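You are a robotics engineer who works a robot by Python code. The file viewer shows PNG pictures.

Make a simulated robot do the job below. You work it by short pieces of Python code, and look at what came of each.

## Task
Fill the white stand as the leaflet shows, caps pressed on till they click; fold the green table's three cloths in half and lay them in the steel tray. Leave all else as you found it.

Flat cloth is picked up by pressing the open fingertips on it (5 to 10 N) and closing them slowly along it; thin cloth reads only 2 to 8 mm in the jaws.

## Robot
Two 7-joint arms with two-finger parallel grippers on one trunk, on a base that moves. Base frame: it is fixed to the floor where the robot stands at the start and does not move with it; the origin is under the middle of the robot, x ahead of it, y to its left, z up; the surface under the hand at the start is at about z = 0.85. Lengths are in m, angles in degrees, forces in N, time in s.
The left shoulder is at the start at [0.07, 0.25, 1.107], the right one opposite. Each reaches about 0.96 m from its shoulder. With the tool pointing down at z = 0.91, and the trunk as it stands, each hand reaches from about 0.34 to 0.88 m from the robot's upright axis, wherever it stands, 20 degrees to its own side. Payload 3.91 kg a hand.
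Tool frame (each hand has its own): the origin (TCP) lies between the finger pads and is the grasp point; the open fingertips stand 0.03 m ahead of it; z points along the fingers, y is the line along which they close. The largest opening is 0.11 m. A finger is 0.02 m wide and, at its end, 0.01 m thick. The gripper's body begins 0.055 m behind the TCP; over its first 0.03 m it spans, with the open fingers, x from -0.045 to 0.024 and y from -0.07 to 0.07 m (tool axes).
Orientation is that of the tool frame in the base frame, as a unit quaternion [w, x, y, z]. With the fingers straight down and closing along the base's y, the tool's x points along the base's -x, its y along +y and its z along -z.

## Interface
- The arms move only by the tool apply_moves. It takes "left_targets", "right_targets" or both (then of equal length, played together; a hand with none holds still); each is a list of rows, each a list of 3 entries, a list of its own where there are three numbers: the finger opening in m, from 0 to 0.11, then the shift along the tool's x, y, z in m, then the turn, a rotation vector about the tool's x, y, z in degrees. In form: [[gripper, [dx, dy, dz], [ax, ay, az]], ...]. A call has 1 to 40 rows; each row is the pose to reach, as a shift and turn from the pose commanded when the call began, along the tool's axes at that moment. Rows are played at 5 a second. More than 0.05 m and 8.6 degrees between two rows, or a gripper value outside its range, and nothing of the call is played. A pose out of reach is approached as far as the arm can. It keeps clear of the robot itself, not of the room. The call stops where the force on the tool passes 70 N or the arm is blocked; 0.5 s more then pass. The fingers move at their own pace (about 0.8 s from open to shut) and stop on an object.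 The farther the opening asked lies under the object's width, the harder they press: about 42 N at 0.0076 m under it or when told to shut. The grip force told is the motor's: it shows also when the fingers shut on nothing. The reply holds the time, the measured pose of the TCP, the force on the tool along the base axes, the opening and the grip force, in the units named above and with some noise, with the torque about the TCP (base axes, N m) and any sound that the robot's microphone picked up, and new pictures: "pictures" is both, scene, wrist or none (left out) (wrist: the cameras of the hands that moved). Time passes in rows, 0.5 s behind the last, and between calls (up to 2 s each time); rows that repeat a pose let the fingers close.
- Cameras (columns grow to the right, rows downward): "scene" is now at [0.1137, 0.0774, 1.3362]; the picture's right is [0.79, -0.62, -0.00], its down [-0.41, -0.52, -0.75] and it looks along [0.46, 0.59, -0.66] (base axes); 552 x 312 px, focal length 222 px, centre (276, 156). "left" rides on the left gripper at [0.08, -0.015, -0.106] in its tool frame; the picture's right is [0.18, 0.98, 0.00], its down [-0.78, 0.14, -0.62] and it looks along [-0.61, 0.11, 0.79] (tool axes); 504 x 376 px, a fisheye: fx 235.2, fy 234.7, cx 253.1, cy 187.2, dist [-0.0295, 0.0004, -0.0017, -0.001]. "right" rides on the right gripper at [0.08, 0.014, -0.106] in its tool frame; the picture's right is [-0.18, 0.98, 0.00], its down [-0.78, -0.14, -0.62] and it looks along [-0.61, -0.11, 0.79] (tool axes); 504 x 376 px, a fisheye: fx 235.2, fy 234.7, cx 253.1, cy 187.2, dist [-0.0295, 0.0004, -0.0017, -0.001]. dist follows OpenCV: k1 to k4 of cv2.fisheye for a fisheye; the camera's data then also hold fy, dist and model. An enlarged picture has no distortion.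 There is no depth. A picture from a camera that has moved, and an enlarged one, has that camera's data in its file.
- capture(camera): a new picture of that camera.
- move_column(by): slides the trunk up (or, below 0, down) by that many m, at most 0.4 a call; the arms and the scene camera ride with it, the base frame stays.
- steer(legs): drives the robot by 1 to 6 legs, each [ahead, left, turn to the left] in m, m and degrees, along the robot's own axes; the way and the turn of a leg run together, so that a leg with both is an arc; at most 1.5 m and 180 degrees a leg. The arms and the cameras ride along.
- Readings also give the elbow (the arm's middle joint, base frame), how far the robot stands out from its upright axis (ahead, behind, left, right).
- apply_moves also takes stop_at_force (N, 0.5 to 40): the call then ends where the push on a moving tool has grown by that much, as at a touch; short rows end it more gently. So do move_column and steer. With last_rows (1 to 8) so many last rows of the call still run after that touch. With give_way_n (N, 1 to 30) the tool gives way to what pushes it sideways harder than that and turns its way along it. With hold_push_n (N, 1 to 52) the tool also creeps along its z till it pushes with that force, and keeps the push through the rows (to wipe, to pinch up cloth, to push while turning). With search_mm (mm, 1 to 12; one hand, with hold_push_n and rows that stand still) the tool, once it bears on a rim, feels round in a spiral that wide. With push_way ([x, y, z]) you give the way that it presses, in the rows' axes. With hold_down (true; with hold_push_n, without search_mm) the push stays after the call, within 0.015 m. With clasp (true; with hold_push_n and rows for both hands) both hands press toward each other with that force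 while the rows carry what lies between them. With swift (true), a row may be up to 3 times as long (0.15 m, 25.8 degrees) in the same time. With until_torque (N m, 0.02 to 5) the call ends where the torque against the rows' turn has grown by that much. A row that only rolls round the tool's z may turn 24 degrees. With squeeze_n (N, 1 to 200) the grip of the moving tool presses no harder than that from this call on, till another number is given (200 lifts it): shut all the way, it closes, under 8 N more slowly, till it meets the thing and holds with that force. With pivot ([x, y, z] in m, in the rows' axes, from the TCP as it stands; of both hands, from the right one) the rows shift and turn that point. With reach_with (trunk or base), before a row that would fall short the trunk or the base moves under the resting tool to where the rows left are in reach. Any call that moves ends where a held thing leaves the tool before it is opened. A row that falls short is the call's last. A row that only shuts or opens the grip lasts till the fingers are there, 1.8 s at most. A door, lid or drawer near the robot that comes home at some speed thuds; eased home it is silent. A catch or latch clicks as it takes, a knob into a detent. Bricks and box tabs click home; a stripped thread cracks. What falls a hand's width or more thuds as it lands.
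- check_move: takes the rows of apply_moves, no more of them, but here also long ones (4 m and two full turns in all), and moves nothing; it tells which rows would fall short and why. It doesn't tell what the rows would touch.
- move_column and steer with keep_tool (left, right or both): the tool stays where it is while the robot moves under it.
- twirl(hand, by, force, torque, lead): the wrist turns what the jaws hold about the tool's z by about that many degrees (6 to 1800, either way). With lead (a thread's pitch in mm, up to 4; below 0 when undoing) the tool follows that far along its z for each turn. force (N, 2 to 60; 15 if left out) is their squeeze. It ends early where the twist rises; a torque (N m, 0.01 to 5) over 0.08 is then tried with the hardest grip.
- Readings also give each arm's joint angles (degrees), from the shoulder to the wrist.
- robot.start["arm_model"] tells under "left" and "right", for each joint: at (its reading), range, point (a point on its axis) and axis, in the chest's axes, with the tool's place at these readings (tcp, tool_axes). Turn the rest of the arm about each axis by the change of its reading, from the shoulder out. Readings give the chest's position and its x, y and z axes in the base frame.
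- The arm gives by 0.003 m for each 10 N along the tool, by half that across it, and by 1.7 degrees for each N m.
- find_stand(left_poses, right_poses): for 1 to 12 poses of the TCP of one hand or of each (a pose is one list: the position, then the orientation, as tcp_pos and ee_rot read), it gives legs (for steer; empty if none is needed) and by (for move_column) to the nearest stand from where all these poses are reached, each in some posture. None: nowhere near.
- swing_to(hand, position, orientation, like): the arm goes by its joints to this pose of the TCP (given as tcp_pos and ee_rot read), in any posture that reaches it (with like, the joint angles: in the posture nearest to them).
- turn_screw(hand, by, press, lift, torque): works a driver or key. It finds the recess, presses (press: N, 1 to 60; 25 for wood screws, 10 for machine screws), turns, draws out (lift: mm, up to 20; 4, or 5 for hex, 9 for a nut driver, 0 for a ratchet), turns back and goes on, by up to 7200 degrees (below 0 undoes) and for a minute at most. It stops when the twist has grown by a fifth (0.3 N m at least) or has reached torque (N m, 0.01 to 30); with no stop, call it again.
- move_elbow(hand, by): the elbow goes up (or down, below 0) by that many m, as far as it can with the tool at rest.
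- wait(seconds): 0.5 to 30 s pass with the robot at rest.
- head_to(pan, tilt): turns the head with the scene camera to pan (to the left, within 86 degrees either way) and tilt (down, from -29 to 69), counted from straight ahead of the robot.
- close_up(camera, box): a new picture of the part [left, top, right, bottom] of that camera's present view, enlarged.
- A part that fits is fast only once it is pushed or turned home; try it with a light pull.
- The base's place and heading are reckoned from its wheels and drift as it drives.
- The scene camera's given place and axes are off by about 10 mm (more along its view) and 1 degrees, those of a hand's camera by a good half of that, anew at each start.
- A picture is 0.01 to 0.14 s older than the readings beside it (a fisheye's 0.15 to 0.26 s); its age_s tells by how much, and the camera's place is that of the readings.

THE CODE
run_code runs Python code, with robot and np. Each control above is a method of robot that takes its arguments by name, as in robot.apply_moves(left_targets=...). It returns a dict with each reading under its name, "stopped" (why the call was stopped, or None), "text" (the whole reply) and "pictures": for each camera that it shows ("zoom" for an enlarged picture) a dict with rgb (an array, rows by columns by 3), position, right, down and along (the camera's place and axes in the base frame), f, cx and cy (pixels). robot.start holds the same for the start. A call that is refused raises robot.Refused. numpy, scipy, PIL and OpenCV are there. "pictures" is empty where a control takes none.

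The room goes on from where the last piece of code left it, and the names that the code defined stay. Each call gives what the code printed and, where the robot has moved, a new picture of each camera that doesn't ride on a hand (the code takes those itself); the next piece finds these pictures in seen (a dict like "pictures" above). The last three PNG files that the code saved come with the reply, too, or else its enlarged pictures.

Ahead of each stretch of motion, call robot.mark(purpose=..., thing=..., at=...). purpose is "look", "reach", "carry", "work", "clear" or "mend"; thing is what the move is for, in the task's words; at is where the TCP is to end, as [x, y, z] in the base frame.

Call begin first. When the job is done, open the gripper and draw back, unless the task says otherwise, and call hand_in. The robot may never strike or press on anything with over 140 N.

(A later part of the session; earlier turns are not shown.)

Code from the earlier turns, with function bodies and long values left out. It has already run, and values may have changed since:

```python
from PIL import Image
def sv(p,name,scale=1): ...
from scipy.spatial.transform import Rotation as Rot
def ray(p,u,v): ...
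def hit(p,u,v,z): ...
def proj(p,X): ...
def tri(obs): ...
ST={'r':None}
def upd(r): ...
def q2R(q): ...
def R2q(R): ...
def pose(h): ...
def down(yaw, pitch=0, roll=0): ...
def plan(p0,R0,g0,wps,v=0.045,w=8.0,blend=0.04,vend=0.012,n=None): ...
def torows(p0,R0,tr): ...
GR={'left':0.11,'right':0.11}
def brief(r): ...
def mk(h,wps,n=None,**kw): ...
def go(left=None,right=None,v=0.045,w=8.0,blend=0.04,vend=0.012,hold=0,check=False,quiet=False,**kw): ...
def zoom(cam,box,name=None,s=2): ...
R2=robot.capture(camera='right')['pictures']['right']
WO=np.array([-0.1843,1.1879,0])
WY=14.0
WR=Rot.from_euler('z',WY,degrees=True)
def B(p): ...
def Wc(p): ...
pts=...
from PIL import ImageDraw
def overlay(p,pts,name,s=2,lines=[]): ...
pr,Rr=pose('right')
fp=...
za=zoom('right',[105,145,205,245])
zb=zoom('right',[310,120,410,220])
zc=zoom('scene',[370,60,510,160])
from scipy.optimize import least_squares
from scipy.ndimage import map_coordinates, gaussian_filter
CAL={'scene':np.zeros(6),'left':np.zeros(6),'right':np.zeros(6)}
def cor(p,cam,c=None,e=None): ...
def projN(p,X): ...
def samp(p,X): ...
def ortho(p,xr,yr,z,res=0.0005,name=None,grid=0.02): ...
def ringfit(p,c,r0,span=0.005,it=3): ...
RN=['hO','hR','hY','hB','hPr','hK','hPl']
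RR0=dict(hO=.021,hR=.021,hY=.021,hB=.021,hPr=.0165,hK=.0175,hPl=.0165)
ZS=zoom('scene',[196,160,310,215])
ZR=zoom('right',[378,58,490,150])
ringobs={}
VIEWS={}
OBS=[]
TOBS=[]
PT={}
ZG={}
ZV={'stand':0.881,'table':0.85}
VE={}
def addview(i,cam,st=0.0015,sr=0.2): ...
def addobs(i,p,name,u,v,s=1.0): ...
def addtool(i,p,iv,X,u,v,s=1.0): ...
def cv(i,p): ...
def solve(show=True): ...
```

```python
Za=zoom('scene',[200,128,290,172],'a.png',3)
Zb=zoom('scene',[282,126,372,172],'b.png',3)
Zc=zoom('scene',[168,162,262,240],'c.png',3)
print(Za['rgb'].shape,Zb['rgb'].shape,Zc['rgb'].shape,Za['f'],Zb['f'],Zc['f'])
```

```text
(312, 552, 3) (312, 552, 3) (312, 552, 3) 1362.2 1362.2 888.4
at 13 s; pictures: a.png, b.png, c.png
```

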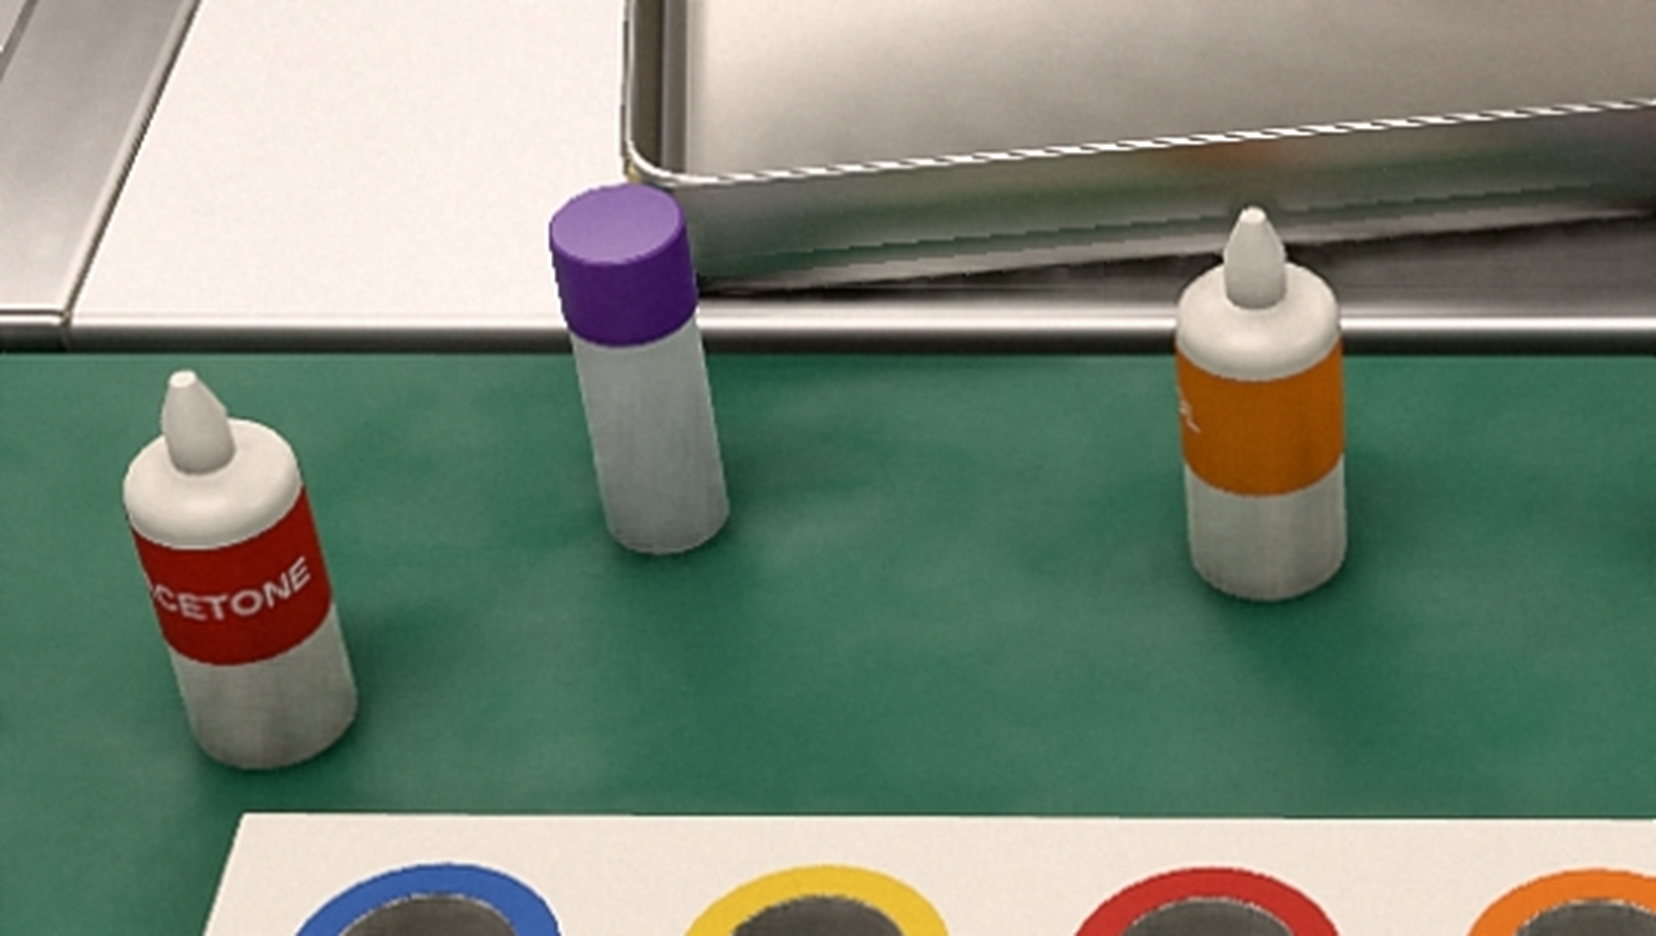

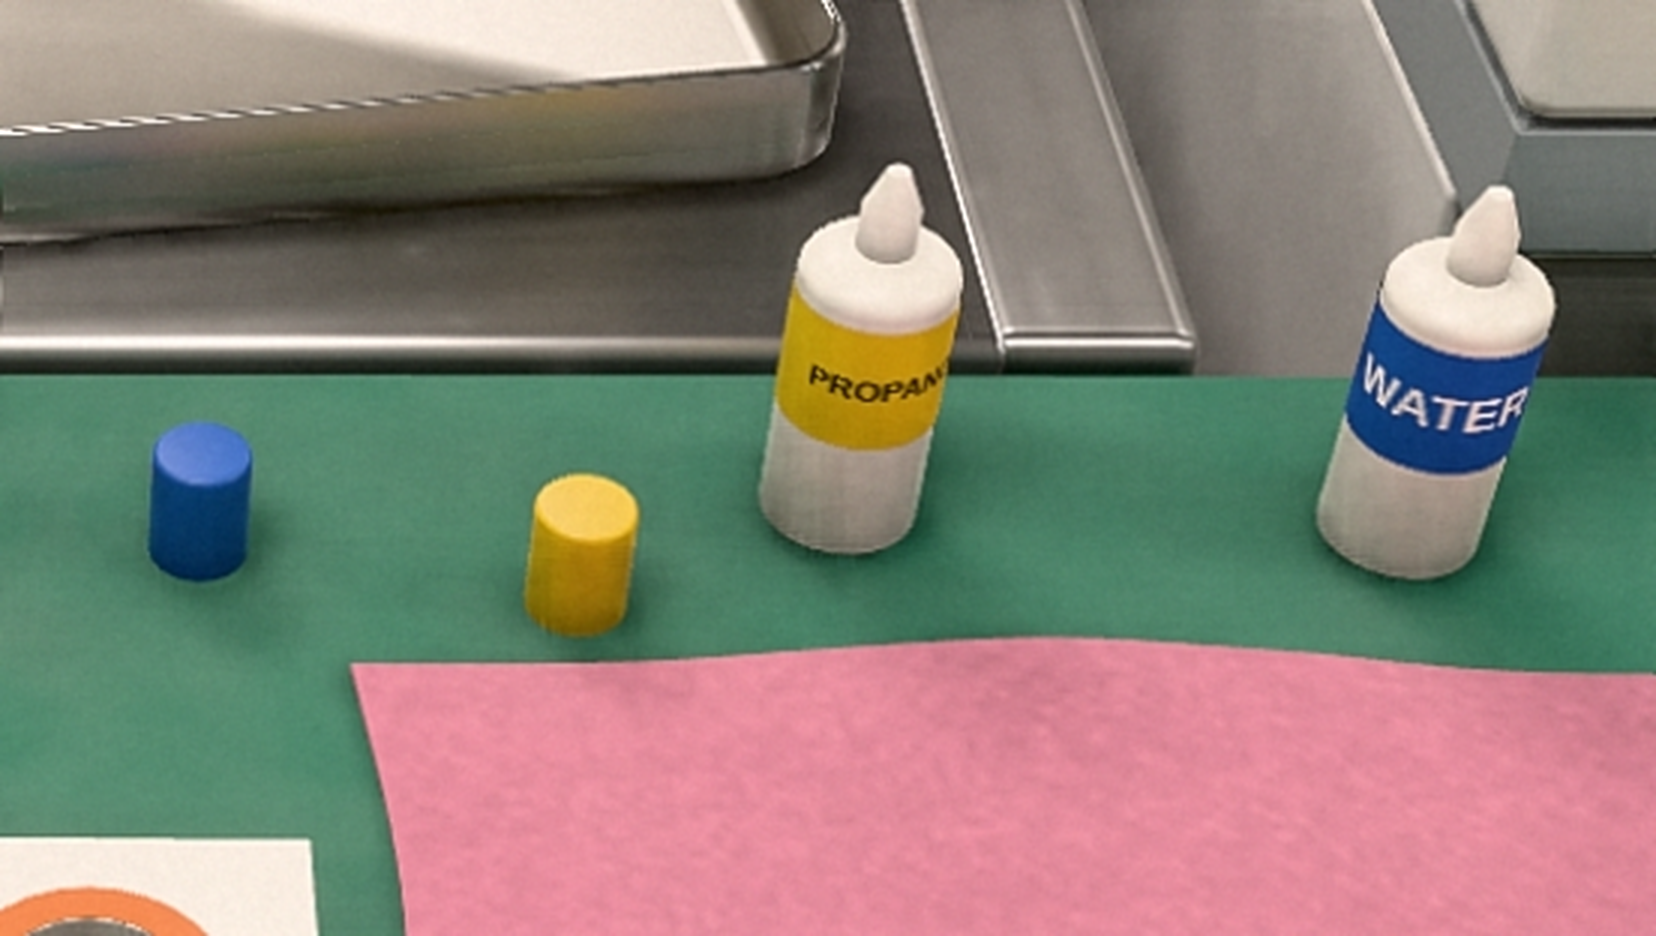

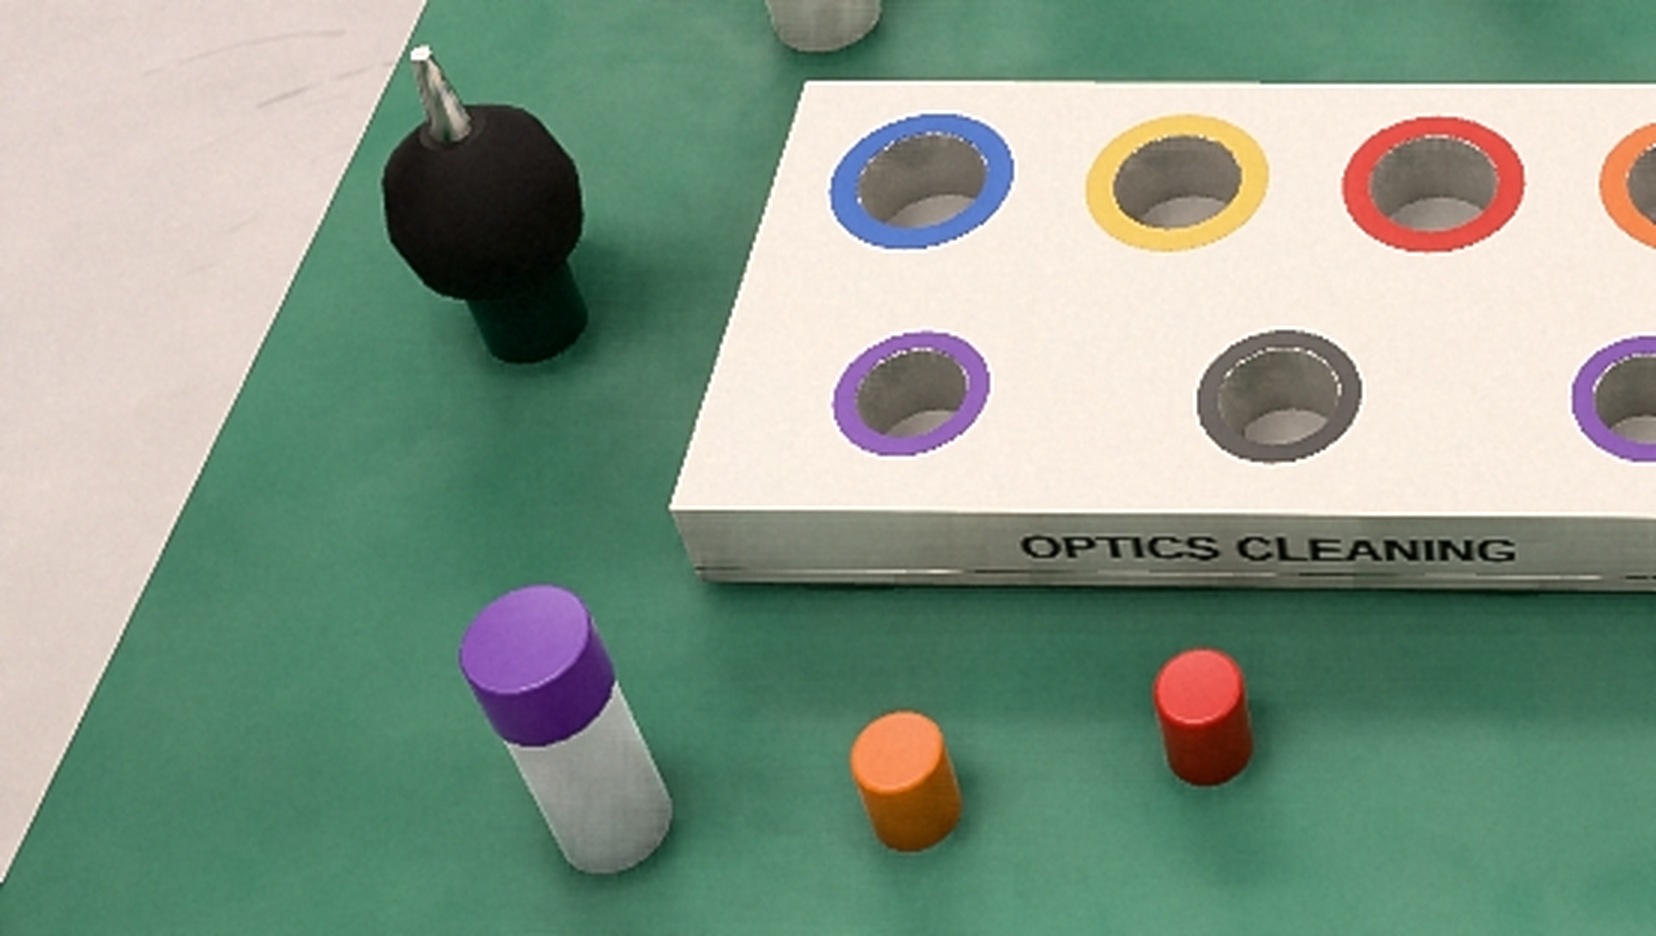

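```python
ZT=0.853
def circ(p,uvs,z,s=3):
    E=np.array([hit(p,u/s,v/s,z)[:2] for u,v in uvs]); m=E.mean(0)
    f=least_squares(lambda x:np.hypot(*(E-x[:2]).T)-x[2],[m[0],m[1],0.012]); return np.r_[f.x[:2],z],f.x[2]
def zon(p,u,v,c,s=3):
    o,d=ray(p,u/s,v/s); t=((c[:2]-o[:2])@d[:2])/(d[:2]@d[:2]); X=o+d*t; return X[2]-ZT,np.linalg.norm(X[:2]-c[:2])
def rad(p,u,v,c,s=3):
    o,d=ray(p,u/s,v/s); t=((c[:2]-o[:2])@d[:2])/(d[:2]@d[:2]); X=o+d*t; return np.round([np.linalg.norm(X[:2]-c[:2]),X[2]-ZT],4)
A_,B_,C_=cv('S2',Za),cv('S2',Zb),cv('S2',Zc)
D={'bR':(A_,[(198,738),(225,763),(262,769),(310,757),(345,730),(357,700)],(181,378)),
'bO':(A_,[(1191,560),(1215,589),(1265,601),(1315,588),(1347,548)],(1252,215)),
'tB':(A_,[(607,520),(630,547),(665,553),(705,541),(729,508)],(616,224)),
'cB':(B_,[(148,548),(165,571),(198,580),(230,571),(246,550)],(202,453)),
'cY':(B_,[(525,598),(542,623),(578,634),(610,627),(627,605)],(586,507)),
'bY':(B_,[(760,495),(785,535),(848,552),(895,542),(917,515)],(899,170)),
'bB':(B_,[(1317,517),(1345,560),(1410,577),(1455,568),(1477,543)],(1498,192)),
'bl':(C_,[(485,342),(502,359),(527,362),(565,350),(587,318)],(421,52)),
'tF':(C_,[(565,850),(583,869),(610,872),(650,855),(672,815)],(526,638)),
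'cO':(C_,[(877,832),(892,848),(912,851),(943,837),(962,802)],(897,751)),
'cR':(C_,[(1167,757),(1182,778),(1208,785),(1238,773),(1253,742)],(1199,686))}
OB={}
for k,(p,b,t) in D.items():
    c,r_=circ(p,b,ZT); OB[k]=c; print(k,Wc(c),'r %.4f'%r_,'top',np.round(zon(p,*t,c),4))
c=OB['bO']; print('bottle',[rad(A_,*uv,c) for uv in [(1176,330),(1341,320),(1224,262),(1285,258),(1184,462),(1344,455),(1238,218),(1266,216)]])
c=OB['bl']; print('blower',[rad(C_,*uv,c) for uv in [(383,185),(386,225),(575,170),(583,215),(520,108),(468,300),(570,263),(430,130),(470,122)]])
c=OB['tF']; print('tube',[rad(C_,*uv,c) for uv in [(462,668),(590,612),(500,735),(614,672),(540,800),(650,755)]])
c=OB['cR']; print('cap',[rad(C_,*uv,c) for uv in [(1154,695),(1244,682),(1162,740),(1251,725)]])
ortho(cv('S2',ZS),(0.47,0.61),(-0.06,0.2),ZV['stand'],res=0.0002,name='a.png',grid=0.01);
```

```text
bR [0.6539 0.2065 0.853 ] r 0.0136 top [0.0743 0.0003]
bO [0.6974 0.0386 0.853 ] r 0.0140 top [0.074 0.   ]
tB [0.706  0.1472 0.853 ] r 0.0109 top [0.0652 0.0001]
cB [ 0.703  -0.0393  0.853 ] r 0.0087 top [0.022  0.0001]
cY [ 0.6896 -0.1053  0.853 ] r 0.0089 top [0.0215 0.0004]
bY [ 0.7162 -0.155   0.853 ] r 0.0140 top [0.0736 0.0002]
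bB [ 0.71   -0.2528  0.853 ] r 0.0137 top [0.0739 0.0002]
bl [0.5503 0.2517 0.853 ] r 0.0117 top [0.0898 0.0001]
tF [0.4242 0.1963 0.853 ] r 0.0106 top [0.0658 0.0001]
cO [0.4279 0.1372 0.853 ] r 0.0087 top [0.0222 0.    ]
cR [0.443  0.0805 0.853 ] r 0.0087 top [0.0221 0.0001]
bottle [array([0.0138, 0.0507]), array([0.0142, 0.0512]), array([0.005 , 0.0645]), array([0.0052, 0.0648]), array([0.0139, 0.0212]), array([0.014 , 0.0211]), array([0.0023, 0.0735]), array([0.0023, 0.0737])]
blower [array([0.0174, 0.059 ]), array([0.0202, 0.0479]), array([0.02 , 0.042]), array([0.0181, 0.0277]), array([0.0141, 0.0652]), array([0.0114, 0.0161]), array([0.0117, 0.0145]), array([0.0044, 0.0684]), array([0.0036, 0.0663])]
tube [array([0.0116, 0.0673]), array([0.0114, 0.0643]), array([0.0112, 0.0443]), array([0.0109, 0.0447]), array([0.0104, 0.0201]), array([0.0105, 0.0154])]
cap [array([0.0087, 0.0231]), array([0.0089, 0.0201]), array([0.009 , 0.0067]), array([0.0088, 0.0043])]
at 13 s; pictures: a.png
```

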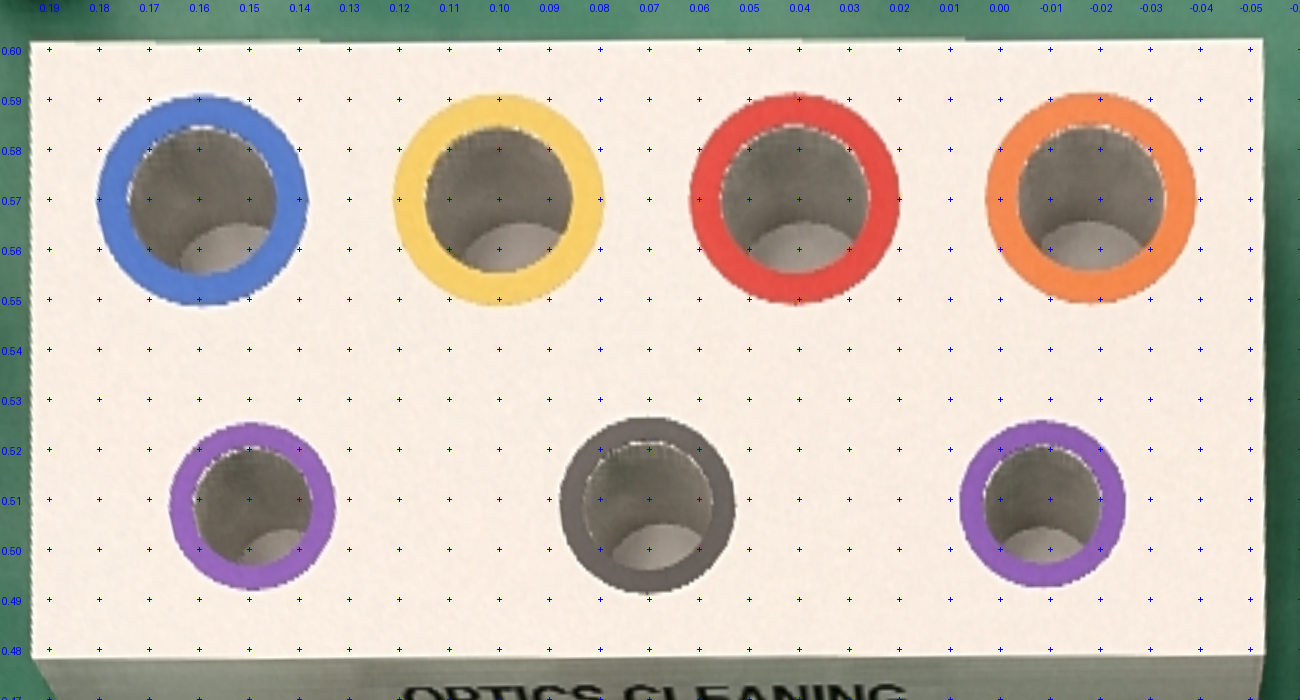

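```python
def Dn(yaw=0,pitch=0,roll=0): return down(WY+yaw,pitch,roll)
def up(c,z): return np.array([c[0],c[1],z])
print(robot.find_stand(right_poses=[list(up(OB[k],0.9))+R2q(Dn()) for k in OB]))
robot.mark(purpose='reach',thing='blue bottle',at=[float(a) for a in up(OB['bB'],0.911)])
r=go(right=[(up(OB['bB'],0.985),Dn(),0.055)])
P=robot.capture(camera='right')['pictures']['right']; sv(P,'a.png',3)
```

```text
{'stopped': None, 'text': 'legs: [[0.15, 0.075, 0.0]]\nby: 0.0', 'legs': [[0.15, 0.075, 0.0]], 'by': 0.0, 'pictures': {}}
t=14.8 stopped=None
 left p=[-0.2492, 1.7615, 1.0637] F=[0.0, -0.2, -0.1] gap=0.11 gf=0.0 J=[114.7, 19.5, 64.7, 131.8, 62.0, 85.7, 24.1]
 right p=[0.5653, 1.1148, 0.9843] F=[-0.2, -0.3, 0.0] gap=0.0549 gf=0.0 J=[94.4, 35.9, -86.8, 74.1, 91.7, -96.6, 38.4] 
 ["right joints allow a turn about the tool's z of: [130.0, -210.0]"]
at 15 s; pictures: scene, a.png
```

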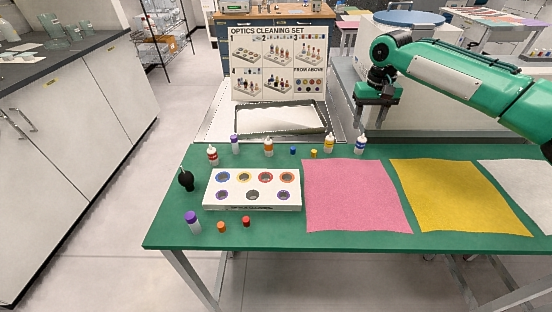

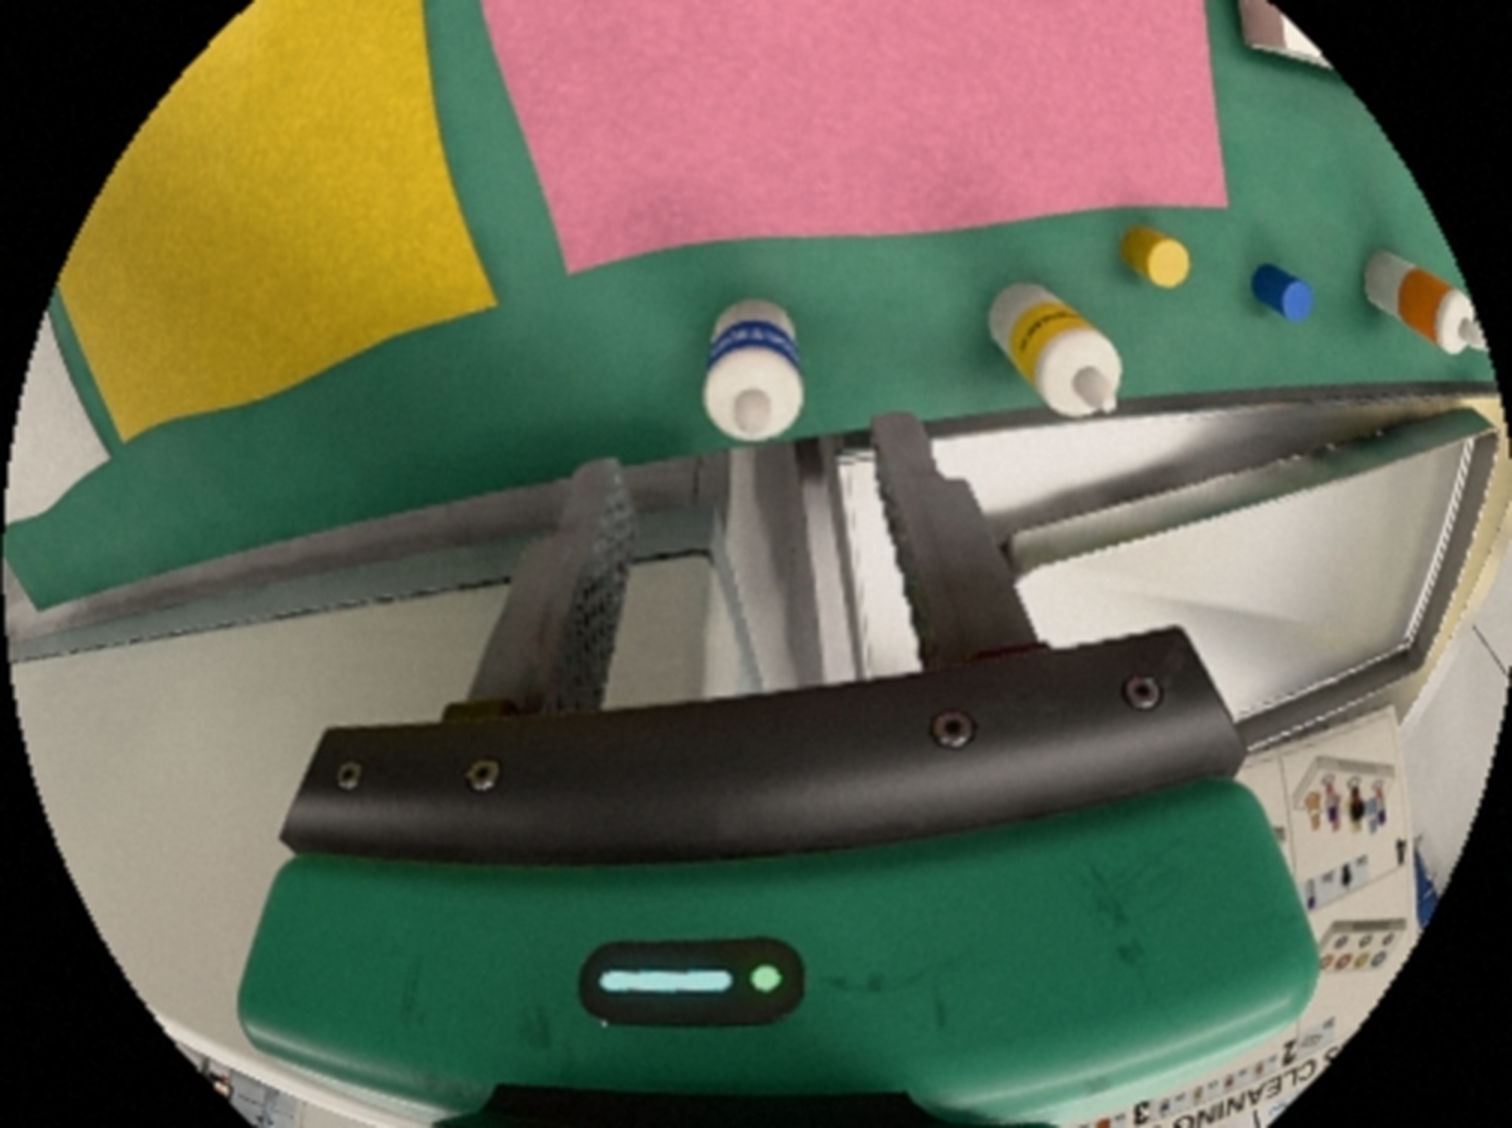

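```python
PROF={'b':[(0.0139,0.001),(0.0139,0.021),(0.0139,0.047),(0.0052,0.056),(0.0023,0.074)],
      'c':[(0.0088,0.0),(0.0088,0.0215)],'t':[(0.0106,0.0),(0.0115,0.048),(0.0115,0.0655)],
      'k':[(0.0117,0),(0.020,0.045),(0.002,0.0898)]}
def circles(c,prof,ax=None):
    a=np.linspace(0,2*np.pi,49)
    return [np.array(c)+np.stack([r*np.cos(a),r*np.sin(a),h+0*a],1) for r,h in prof]
def zoomat(cam,X,half=40):
    p=robot.capture(camera=cam)['pictures'][cam]; u,v=proj(cor(p,cam),X)
    H,W_=p['rgb'].shape[:2]
    return zoom(cam,[int(max(0,u-half)),int(max(0,v-half)),int(min(W_,u+half)),int(min(H,v+half))])
def tips(h):
    p,R=pose(h); g=ST['r'][h+'_finger_gap']/2
    return [p+R.apply([x,y,0.03]) for x in(-0.01,0.01) for y in(-g,g)]
P3=P; addview('R3','right'); VIEWS['R3']['cpos']=P3['position']
Z3=zoom('right',[185,85,325,190]); overlay(cv('R3',Z3),tips('right'),'a.png',3,circles(OB['bB'],PROF['b']))
Z3b=zoom('right',[320,55,450,150]); overlay(cv('R3',Z3b),[],'b.png',3,circles(OB['bY'],PROF['b'])+circles(OB['cY'],PROF['c'])+circles(OB['cB'],PROF['c']))
def reach(h,X,R):
    p0,R0=pose(h); t=robot.check_move(**{h+'_targets':torows(p0,R0,plan(p0,R0,0.05,[(X,R,0.05)],v=0.05,w=8.5))})['text']; return t
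for k in list(OB)+RN:
    c=OB[k] if k in OB else PT[k]
    print(k,reach('right',up(c,0.90),Dn())[:150],'|',reach('right',up(c,0.99),Dn())[:60])
```

```text
bR every row is in reach | every row is in reach
bO every row is in reach | every row is in reach
tB every row is in reach | every row is in reach
cB every row is in reach | every row is in reach
cY every row is in reach | every row is in reach
bY every row is in reach | every row is in reach
bB every row is in reach | every row is in reach
bl every row is in reach | every row is in reach
tF every row is in reach | every row is in reach
cO every row is in reach | every row is in reach
cR every row is in reach | every row is in reach
hO every row is in reach | every row is in reach
hR every row is in reach | every row is in reach
hY every row is in reach | every row is in reach
hB every row is in reach | every row is in reach
hPr every row is in reach | every row is in reach
hK every row is in reach | every row is in reach
hPl every row is in reach | every row is in reach
at 15 s; pictures: scene, a.png, b.png
```

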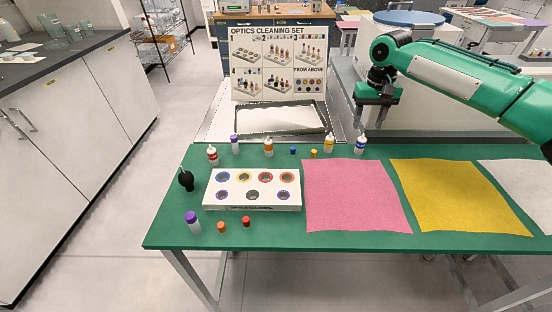

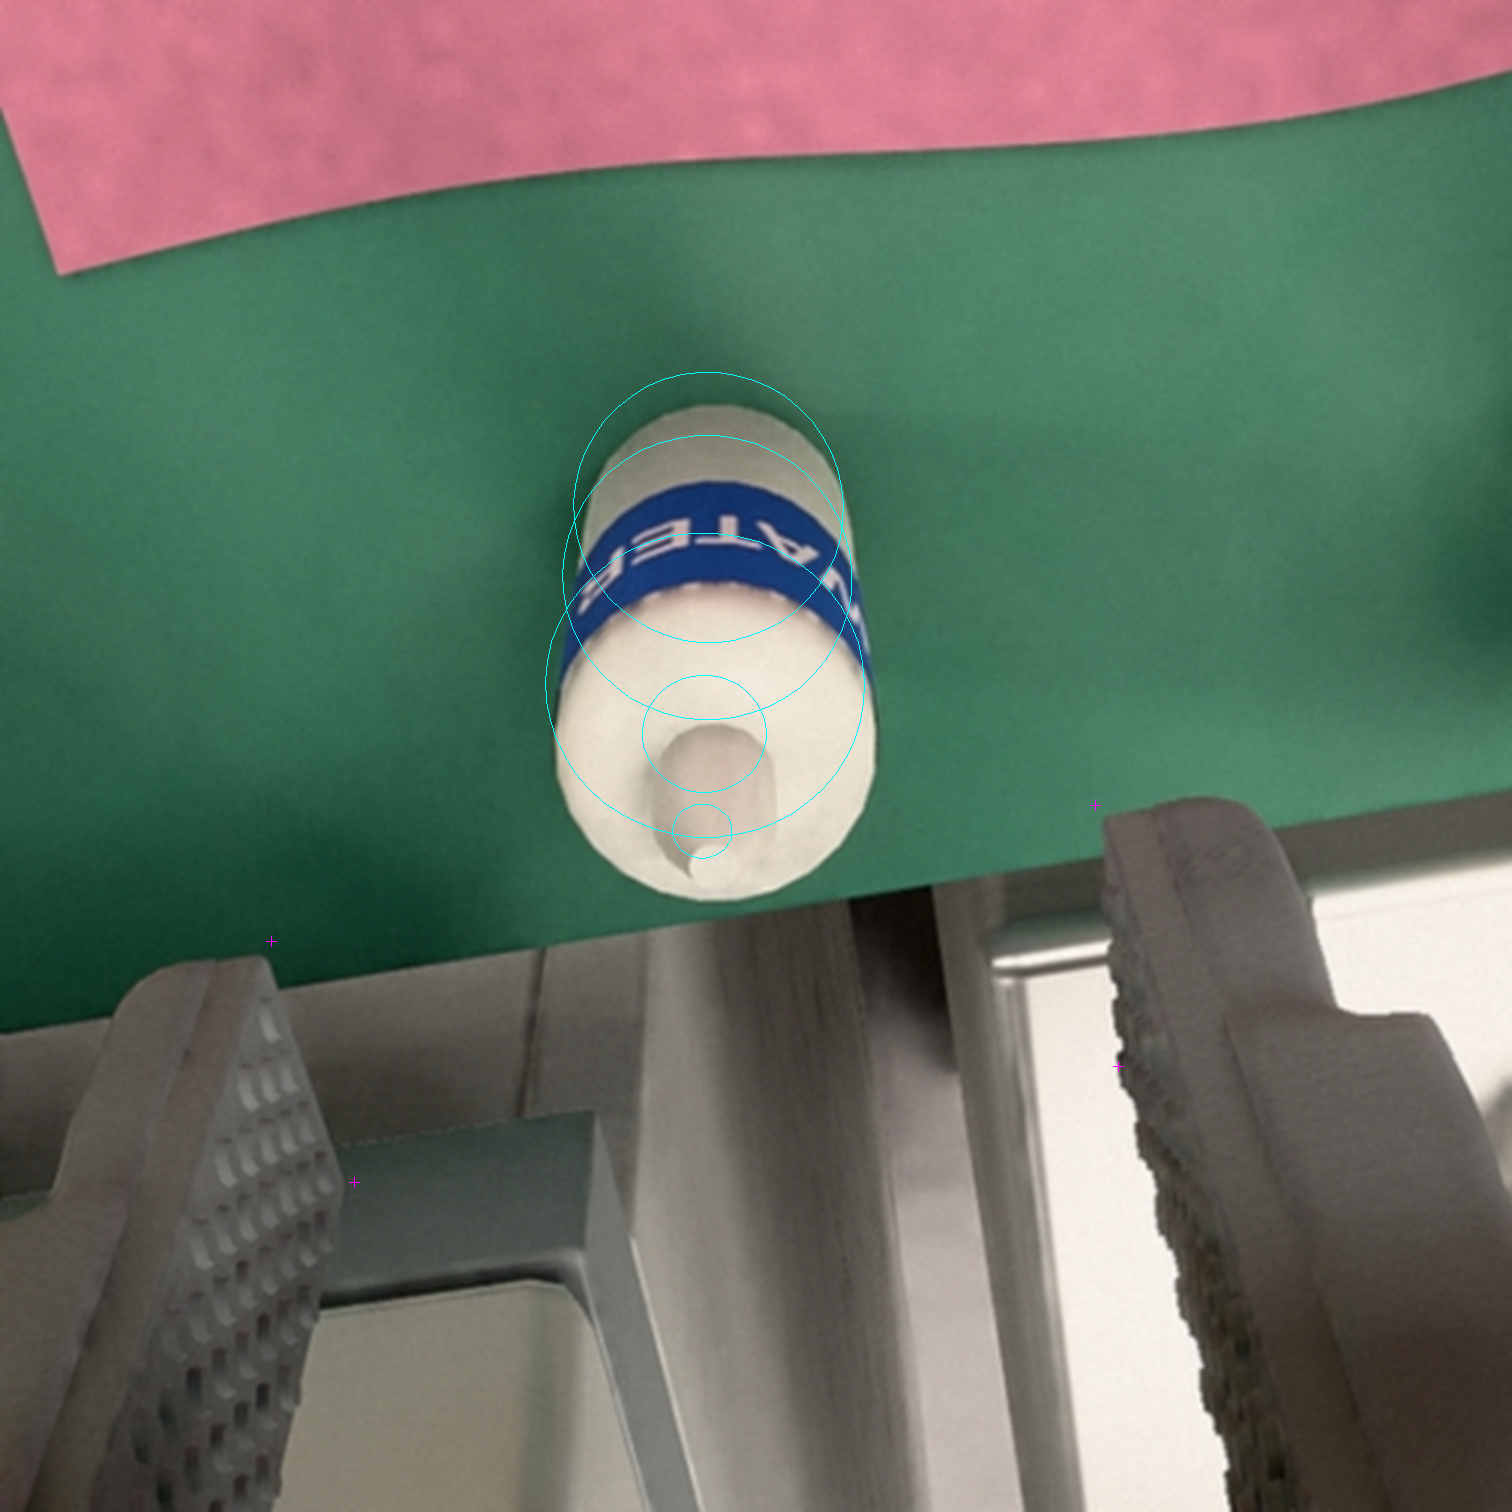

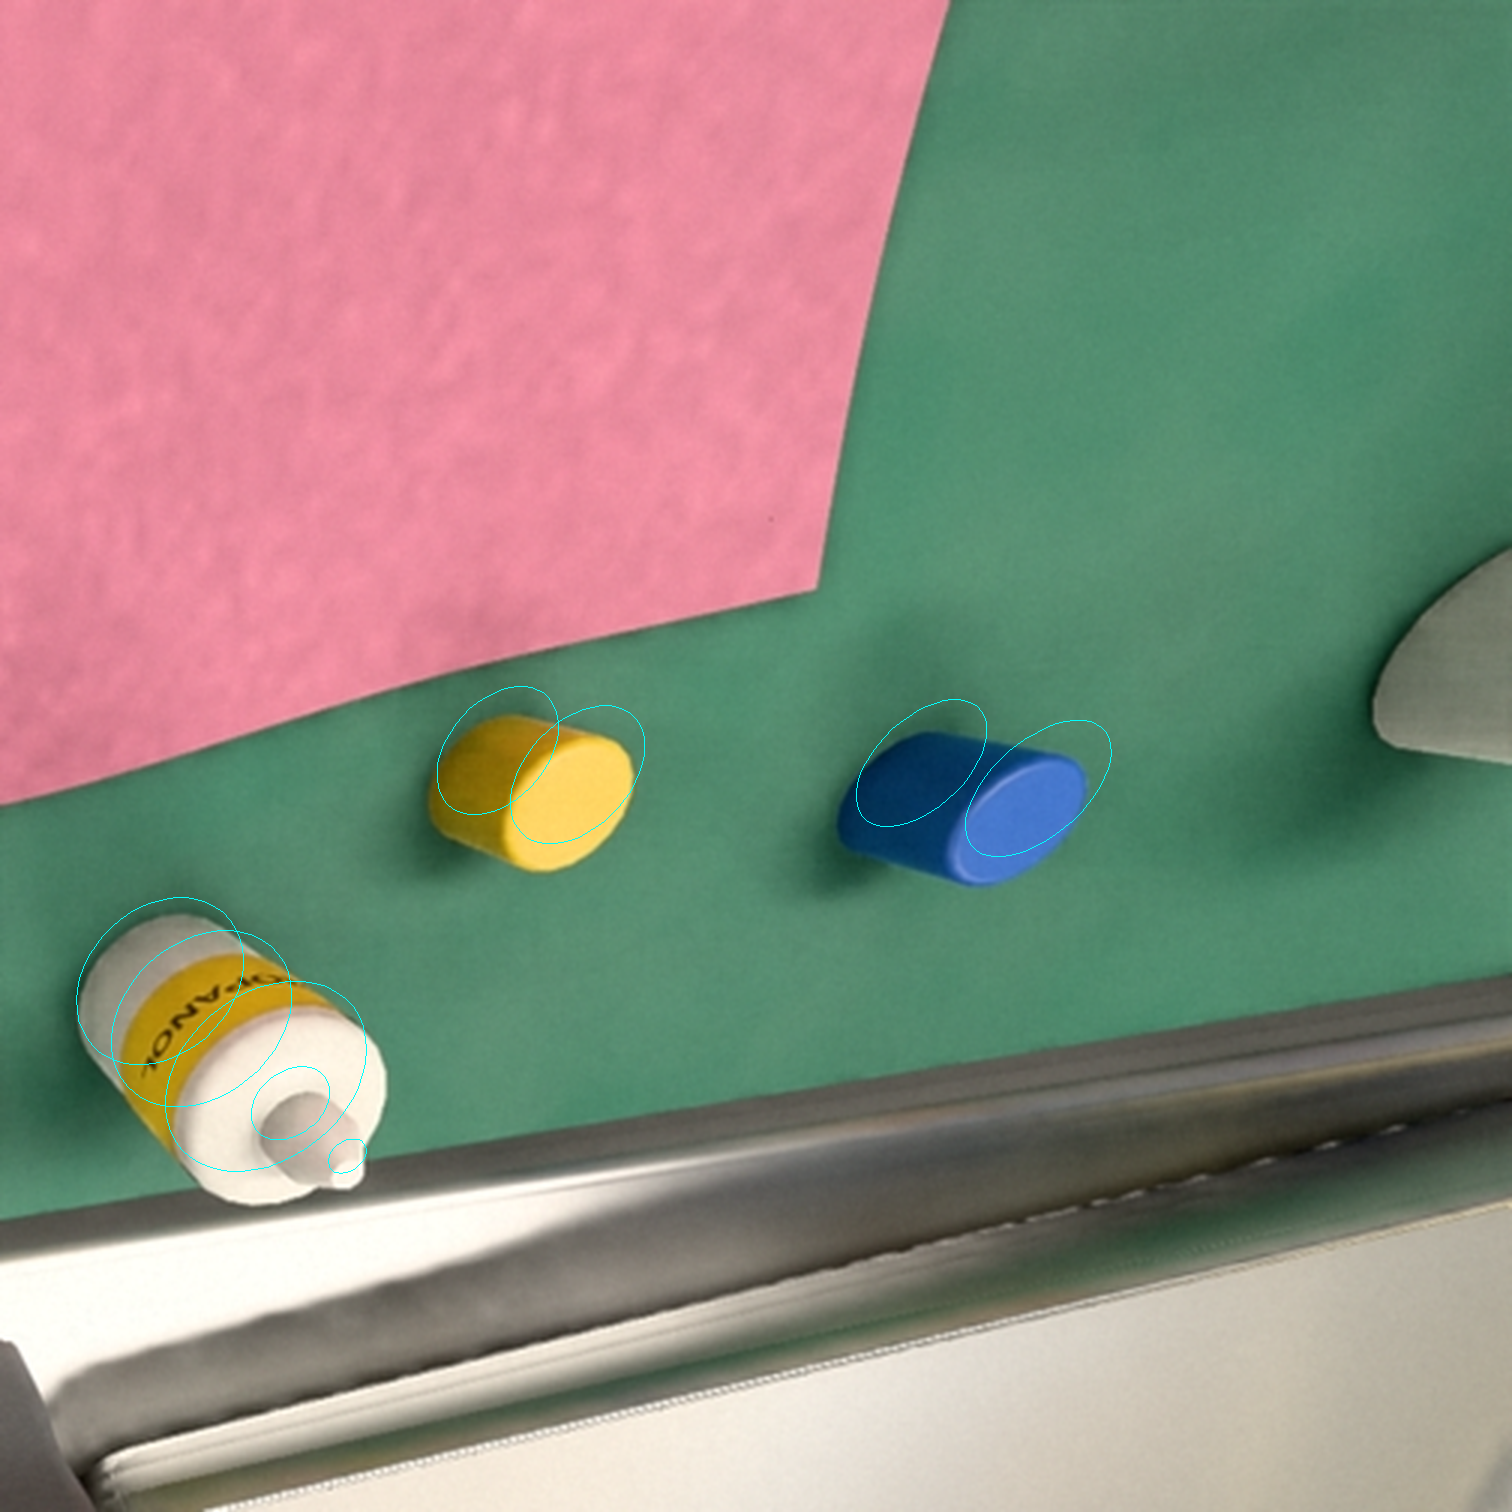

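```python
for k in D:
    nm='top_'+k
    addobs('S2',{'bR':Za,'bO':Za,'tB':Za,'cB':Zb,'cY':Zb,'bY':Zb,'bB':Zb}.get(k,Zc),nm,D[k][2][0]/3,D[k][2][1]/3,1.0)
# tops of one kind share a height
for k in D:
    g={'b':'btop','c':'ctop','t':'ttop'}[k[0]] if k!='bl' else 'ktop'
    ZG['top_'+k]=g
ZV.update(btop=0.927,ctop=0.875,ttop=0.9185,ktop=0.943)
addobs('R3',Z3,'top_bB',713/3,867/3,1); addobs('R3',Z3b,'top_bY',347/3,1172/3,1); addobs('R3',Z3b,'top_cY',569/3,803/3,1); addobs('R3',Z3b,'top_cB',1016/3,819/3,1)
addobs('R3',Z3,'pinkBR',59/3,276/3,1); ZG['pinkBL']='table'; addobs('R3',Z3b,'pinkBL',818/3,589/3,1); addobs('S2',Zb,'pinkBL',349/3,662/3,1)
addobs('R3',P3,'yelBL',497/3,304/3,0.7); addobs('R3',P3,'yelBR',124/3,442/3,0.7); addobs('R3',P3,'whBL',109/3,458/3,0.7)
addobs('R2',ZR,'top_cR',828/2.5,741/2.5,1); addobs('R2',ZR,'top_cO',1058/2.5,636/2.5,1)
g=0.0275
addtool('R3',Z3,'R3',[0.0092,-g,0.03],266/3,955/3,2); addtool('R3',Z3,'R3',[-0.0092,-g,0.03],344/3,1180/3,2); addtool('R3',Z3,'R3',[0.0092,g,0.03],1103/3,817/3,2)
for i,t in enumerate(TOBS):
    X=t[3].copy(); X[0]=np.sign(X[0])*0.0092; TOBS[i]=t[:3]+(X,)+t[4:]
solve()
for k in PT: print(k,Wc(PT[k]))
print('local',Wc(hit(cor(Z3,'right'),713/3,867/3,ZV['btop'])))
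```

```text
res S2 pinkBR [-1.3357 -0.6127]
  tool R2 [ 0.0092 -0.055   0.03  ] [0.0526 2.3145]
  tool R2 [-0.0092 -0.055   0.03  ] [-1.597  -0.4733]
  tool R2 [0.0092 0.055  0.03  ] [0.148 2.664]
  tool R2 [-0.0092  0.055   0.03  ] [ 0.5016 -2.8001]
  tool S2 [-0.0092 -0.055   0.03  ] [ 0.7359 -0.8182]
  tool S2 [ 0.0092 -0.055   0.03  ] [-0.8221 -0.6098]
  tool S2 [0.0092 0.055  0.03  ] [0.8728 0.1645]
  tool R3 [ 0.0092 -0.0275  0.03  ] [ 1.9122 -0.9032]
  tool R3 [-0.0092 -0.0275  0.03  ] [ 1.6497 -1.6022]
  tool R3 [0.0092 0.0275 0.03  ] [-2.0376 -0.4612]
cost 14.357500206965849 {'stand': np.float64(0.8795182496383701), 'table': np.float64(0.8513554377741284), 'btop': np.float64(0.9248990204860754), 'ctop': np.float64(0.8719114968702584), 'ttop': np.float64(0.9256514143479199), 'ktop': np.float64(0.8962031775278647)}
scene [ 5.0096 -9.3699  3.9526] [-0.2109 -1.5046 -0.1684]
left [ 0. -0.  0.] [ 0. -0. -0.]
right [2.0761 0.2139 2.8902] [0.0911 0.3142 0.1651]
S2 [ 0.0324 -0.0186  0.0133] [0.0024 0.0008 0.0036]
R2 [ 0.7388  0.1903 -0.7893] [ 0.1546 -0.0637  0.0115]
R3 [-1.0688 -0.0114  0.6538] [-0.037   0.0781 -0.0644]
hB [0.5732 0.1623 0.8795]
hK [0.5118 0.0727 0.8795]
hO [ 0.5735 -0.0167  0.8795]
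hPl [0.5117 0.1522 0.8795]
hPr [ 0.5119 -0.0069  0.8795]
hR [0.5734 0.0429 0.8795]
hY [0.5733 0.1026 0.8795]
pinkBR [ 0.6759 -0.3119  0.8511]
pinkFL [ 0.4243 -0.0619  0.8512]
pinkFR [ 0.4252 -0.3091  0.8514]
sBL [0.6054 0.1971 0.8795]
sBR [ 0.6054 -0.0512  0.8795]
sFL [0.4812 0.1966 0.8795]
sFR [ 0.4817 -0.0519  0.8795]
whBL [ 0.6765 -0.6108  0.8515]
yelBL [ 0.6792 -0.3418  0.851 ]
yelBR [ 0.6722 -0.5896  0.8512]
yelFL [ 0.4301 -0.3305  0.8515]
yelFR [ 0.4219 -0.5773  0.8514]
pinkBL [ 0.6752 -0.0632  0.8517]
top_bB [ 0.7134 -0.2529  0.9247]
top_bO [0.7011 0.0402 0.9249]
top_bR [0.6578 0.2098 0.9249]
top_bY [ 0.7188 -0.154   0.9251]
top_bl [0.5977 0.2838 0.8962]
top_cB [ 0.7072 -0.0383  0.8718]
top_cO [0.4306 0.14   0.8719]
top_cR [0.4455 0.0826 0.8721]
top_cY [ 0.6931 -0.1041  0.8719]
top_tB [0.6973 0.1462 0.9257]
top_tF [0.4208 0.1951 0.9257]
local [ 0.7143 -0.2527  0.9249]
at 15 s; pictures: none, as the robot has not moved
```

```python
ZT=0.850
for k in OB: OB[k]=up(PT['top_'+k],ZT)
for k,(p,b,t) in D.items():
    if k in('bl','tB','tF'):
        pp={'tB':Za}.get(k,Zc); c,r_=circ(cv('S2',pp),b,ZT); OB[k]=c; print(k,Wc(c),r_,zon(cv('S2',pp),*t,c))
def L(X): return [round(float(a),4) for a in X]
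def grip(h,g,n=1,**kw):
    r=upd(robot.apply_moves(**{h+'_targets':[[g,[0,0,0],[0,0,0]]]*n},**kw)); GR[h]=g; brief(r); return r
c=B([0.7143,-0.2527,0.909])
robot.mark(purpose='reach',thing='blue bottle',at=L(c))
go(right=[(up(c,0.95),Dn(),0.05,0.01),(c,Dn(),0.045)],v=0.025,vend=0.006,quiet=True)
r=grip('right',0.0,squeeze_n=18)
Zg=zoom('right',[185,85,325,225]); overlay(cor(Zg,'right'),tips('right'),'a.png',2,circles(up(c,ZT),PROF['b']))
```

```text
tB [0.7102 0.1498 0.85  ] 0.010993380322807066 (np.float64(0.06573810042028494), np.float64(2.0948820852436668e-05))
bl [0.5537 0.2553 0.85  ] 0.011806392672180002 (np.float64(0.09052931832017419), np.float64(0.00024222777697269554))
tF [0.4266 0.1996 0.85  ] 0.010675868918310545 (np.float64(0.06643445265355163), np.float64(5.085943385959327e-05))
t=17.6 stopped=None
 left p=[-0.2494, 1.7616, 1.0636] F=[-0.1, -0.1, -0.1] gap=0.11 gf=0.0 J=[114.6, 19.6, 65.0, 132.0, 62.3, 85.5, 24.0]
 right p=[0.5707, 1.1158, 0.9101] F=[0.4, -0.3, 2.4] gap=0.0269 gf=15.2 J=[89.0, 35.8, -89.2, 73.7, 89.2, -89.7, 38.2] 
 ["right joints allow a turn about the tool's z of: [130.0, -210.0]"]
at 18 s; pictures: scene, a.png
```

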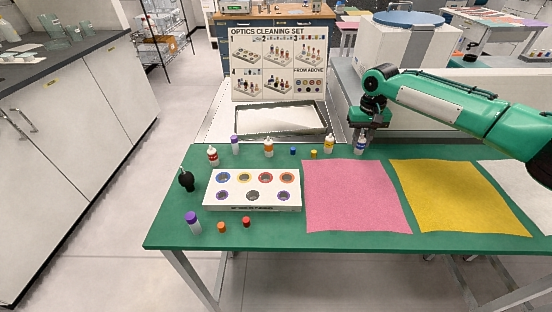

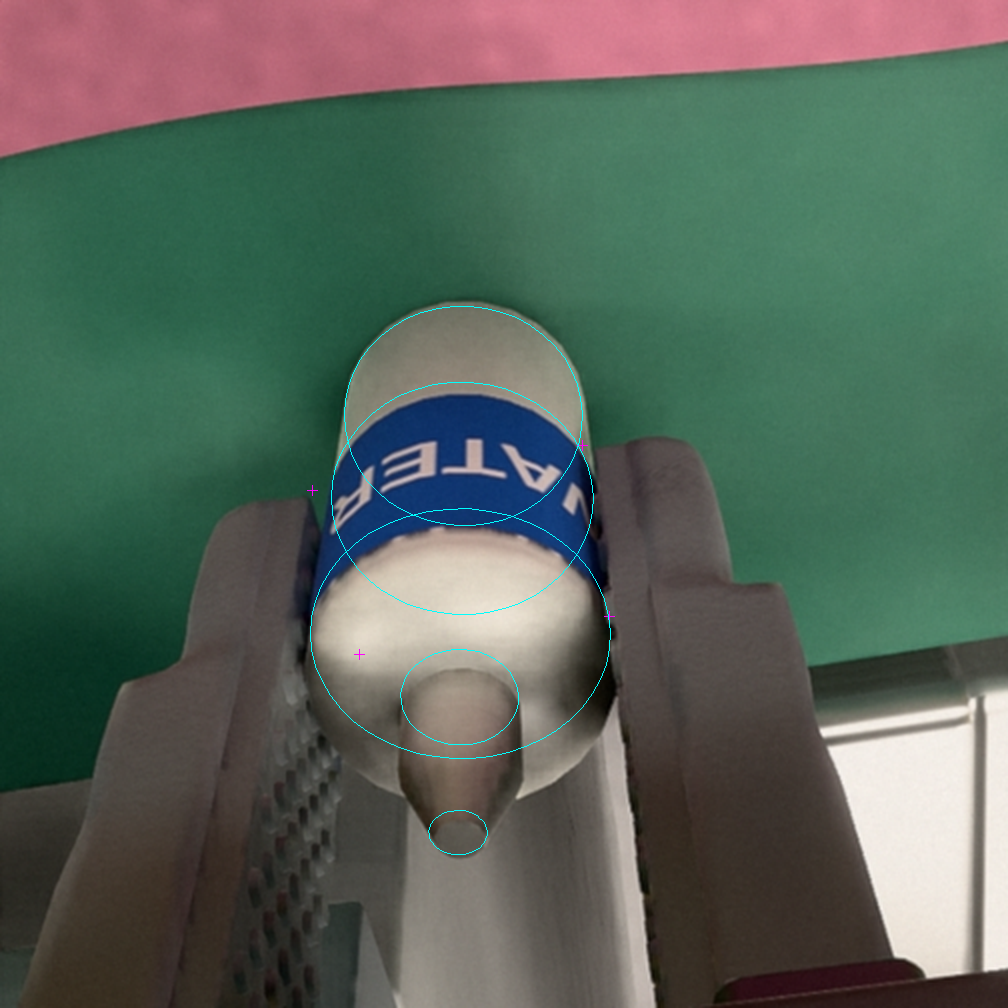

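```python
pg,Rg=pose('right'); OFF=Rg.inv().apply(up(c,ZT)-pg); print(OFF)
h=PT['hB']
robot.mark(purpose='carry',thing='blue bottle',at=L(up(h,0.918)))
r=go(right=[(up(pg,0.955),Dn(),0,0.025),(B([0.635,-0.17,0.975]),Dn(),0,0.06),(up(h,0.975),Dn(),0,0.03),(up(h,0.951),Dn(),0)],vend=0.008)
def ringlook(h,keys,vid=None,box=None):
    p=robot.capture(camera=h)['pictures'][h]; out={}
    if vid: addview(vid,h); VIEWS[vid]['cpos']=p['position']
    for k in keys:
        u,v=proj(cor(p,h),PT[k])
        if not(30<u<474 and 20<v<356): continue
        z=zoom(h,[int(max(0,u-50)),int(max(0,v-50)),int(min(504,u+50)),int(min(376,v+50))])
        q=cor(z,h); f=ringfit(q,PT[k],RR0[k]*1.005,span=0.004)
        if f and f[2]>=30:
            out[k]=f; print(k,Wc(f[0]),'d',WR.inv().apply(f[0]-PT[k])[:2]*1000,np.round(f[1:],4))
            if vid: addobs(vid,z,k,*projN(q,f[0]),1.0 if f[2]>70 else 2.0)
    return out
o=ringlook('right',RN,'R4')
Zh=zoom('right',[185,60,325,200]); p_,R_=pose('right'); bb=p_+R_.apply(OFF)
overlay(cor(Zh,'right'),[],'a.png',2,circles(bb,PROF['b'])+circles(o['hB'][0],[(0.021,0),(0.0148,0)]))
print(Wc(bb))
```

```text
[ 0.0009 -0.0003  0.0601]
t=21.3 stopped=None
 left p=[-0.2494, 1.7621, 1.0631] F=[-0.1, 0.0, -0.1] gap=0.11 gf=0.1 J=[114.7, 19.4, 64.4, 131.9, 61.8, 85.9, 24.1]
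 right p=[0.3318, 1.483, 0.9507] F=[0.0, 0.0, -0.1] gap=0.0269 gf=14.8 J=[93.3, -4.3, -88.6, 72.8, 92.6, -91.9, 77.1] 
 ["right joints allow a turn about the tool's z of: [90.0, -240.0]"]
hO [ 0.5741 -0.0172  0.8795] d [ 0.5142 -0.4892] [ 0.0215 90.      0.0001]
hR [0.574  0.043  0.8795] d [0.5455 0.0526] [ 0.0215 90.      0.    ]
hY [0.5738 0.1031 0.8795] d [0.5294 0.4756] [ 0.0215 90.      0.    ]
hB [0.5736 0.1632 0.8795] d [0.3571 0.8933] [ 0.0213 59.      0.0001]
hPr [ 0.5119 -0.0073  0.8795] d [ 0.0046 -0.3959] [ 0.017 90.     0.   ]
hK [0.5118 0.0729 0.8795] d [0.021 0.232] [ 0.018 90.     0.   ]
hPl [0.5117 0.1531 0.8795] d [0.0124 0.8278] [ 0.017 90.     0.   ]
[0.5714 0.1611 0.8906]
at 21 s; pictures: scene, a.png
```

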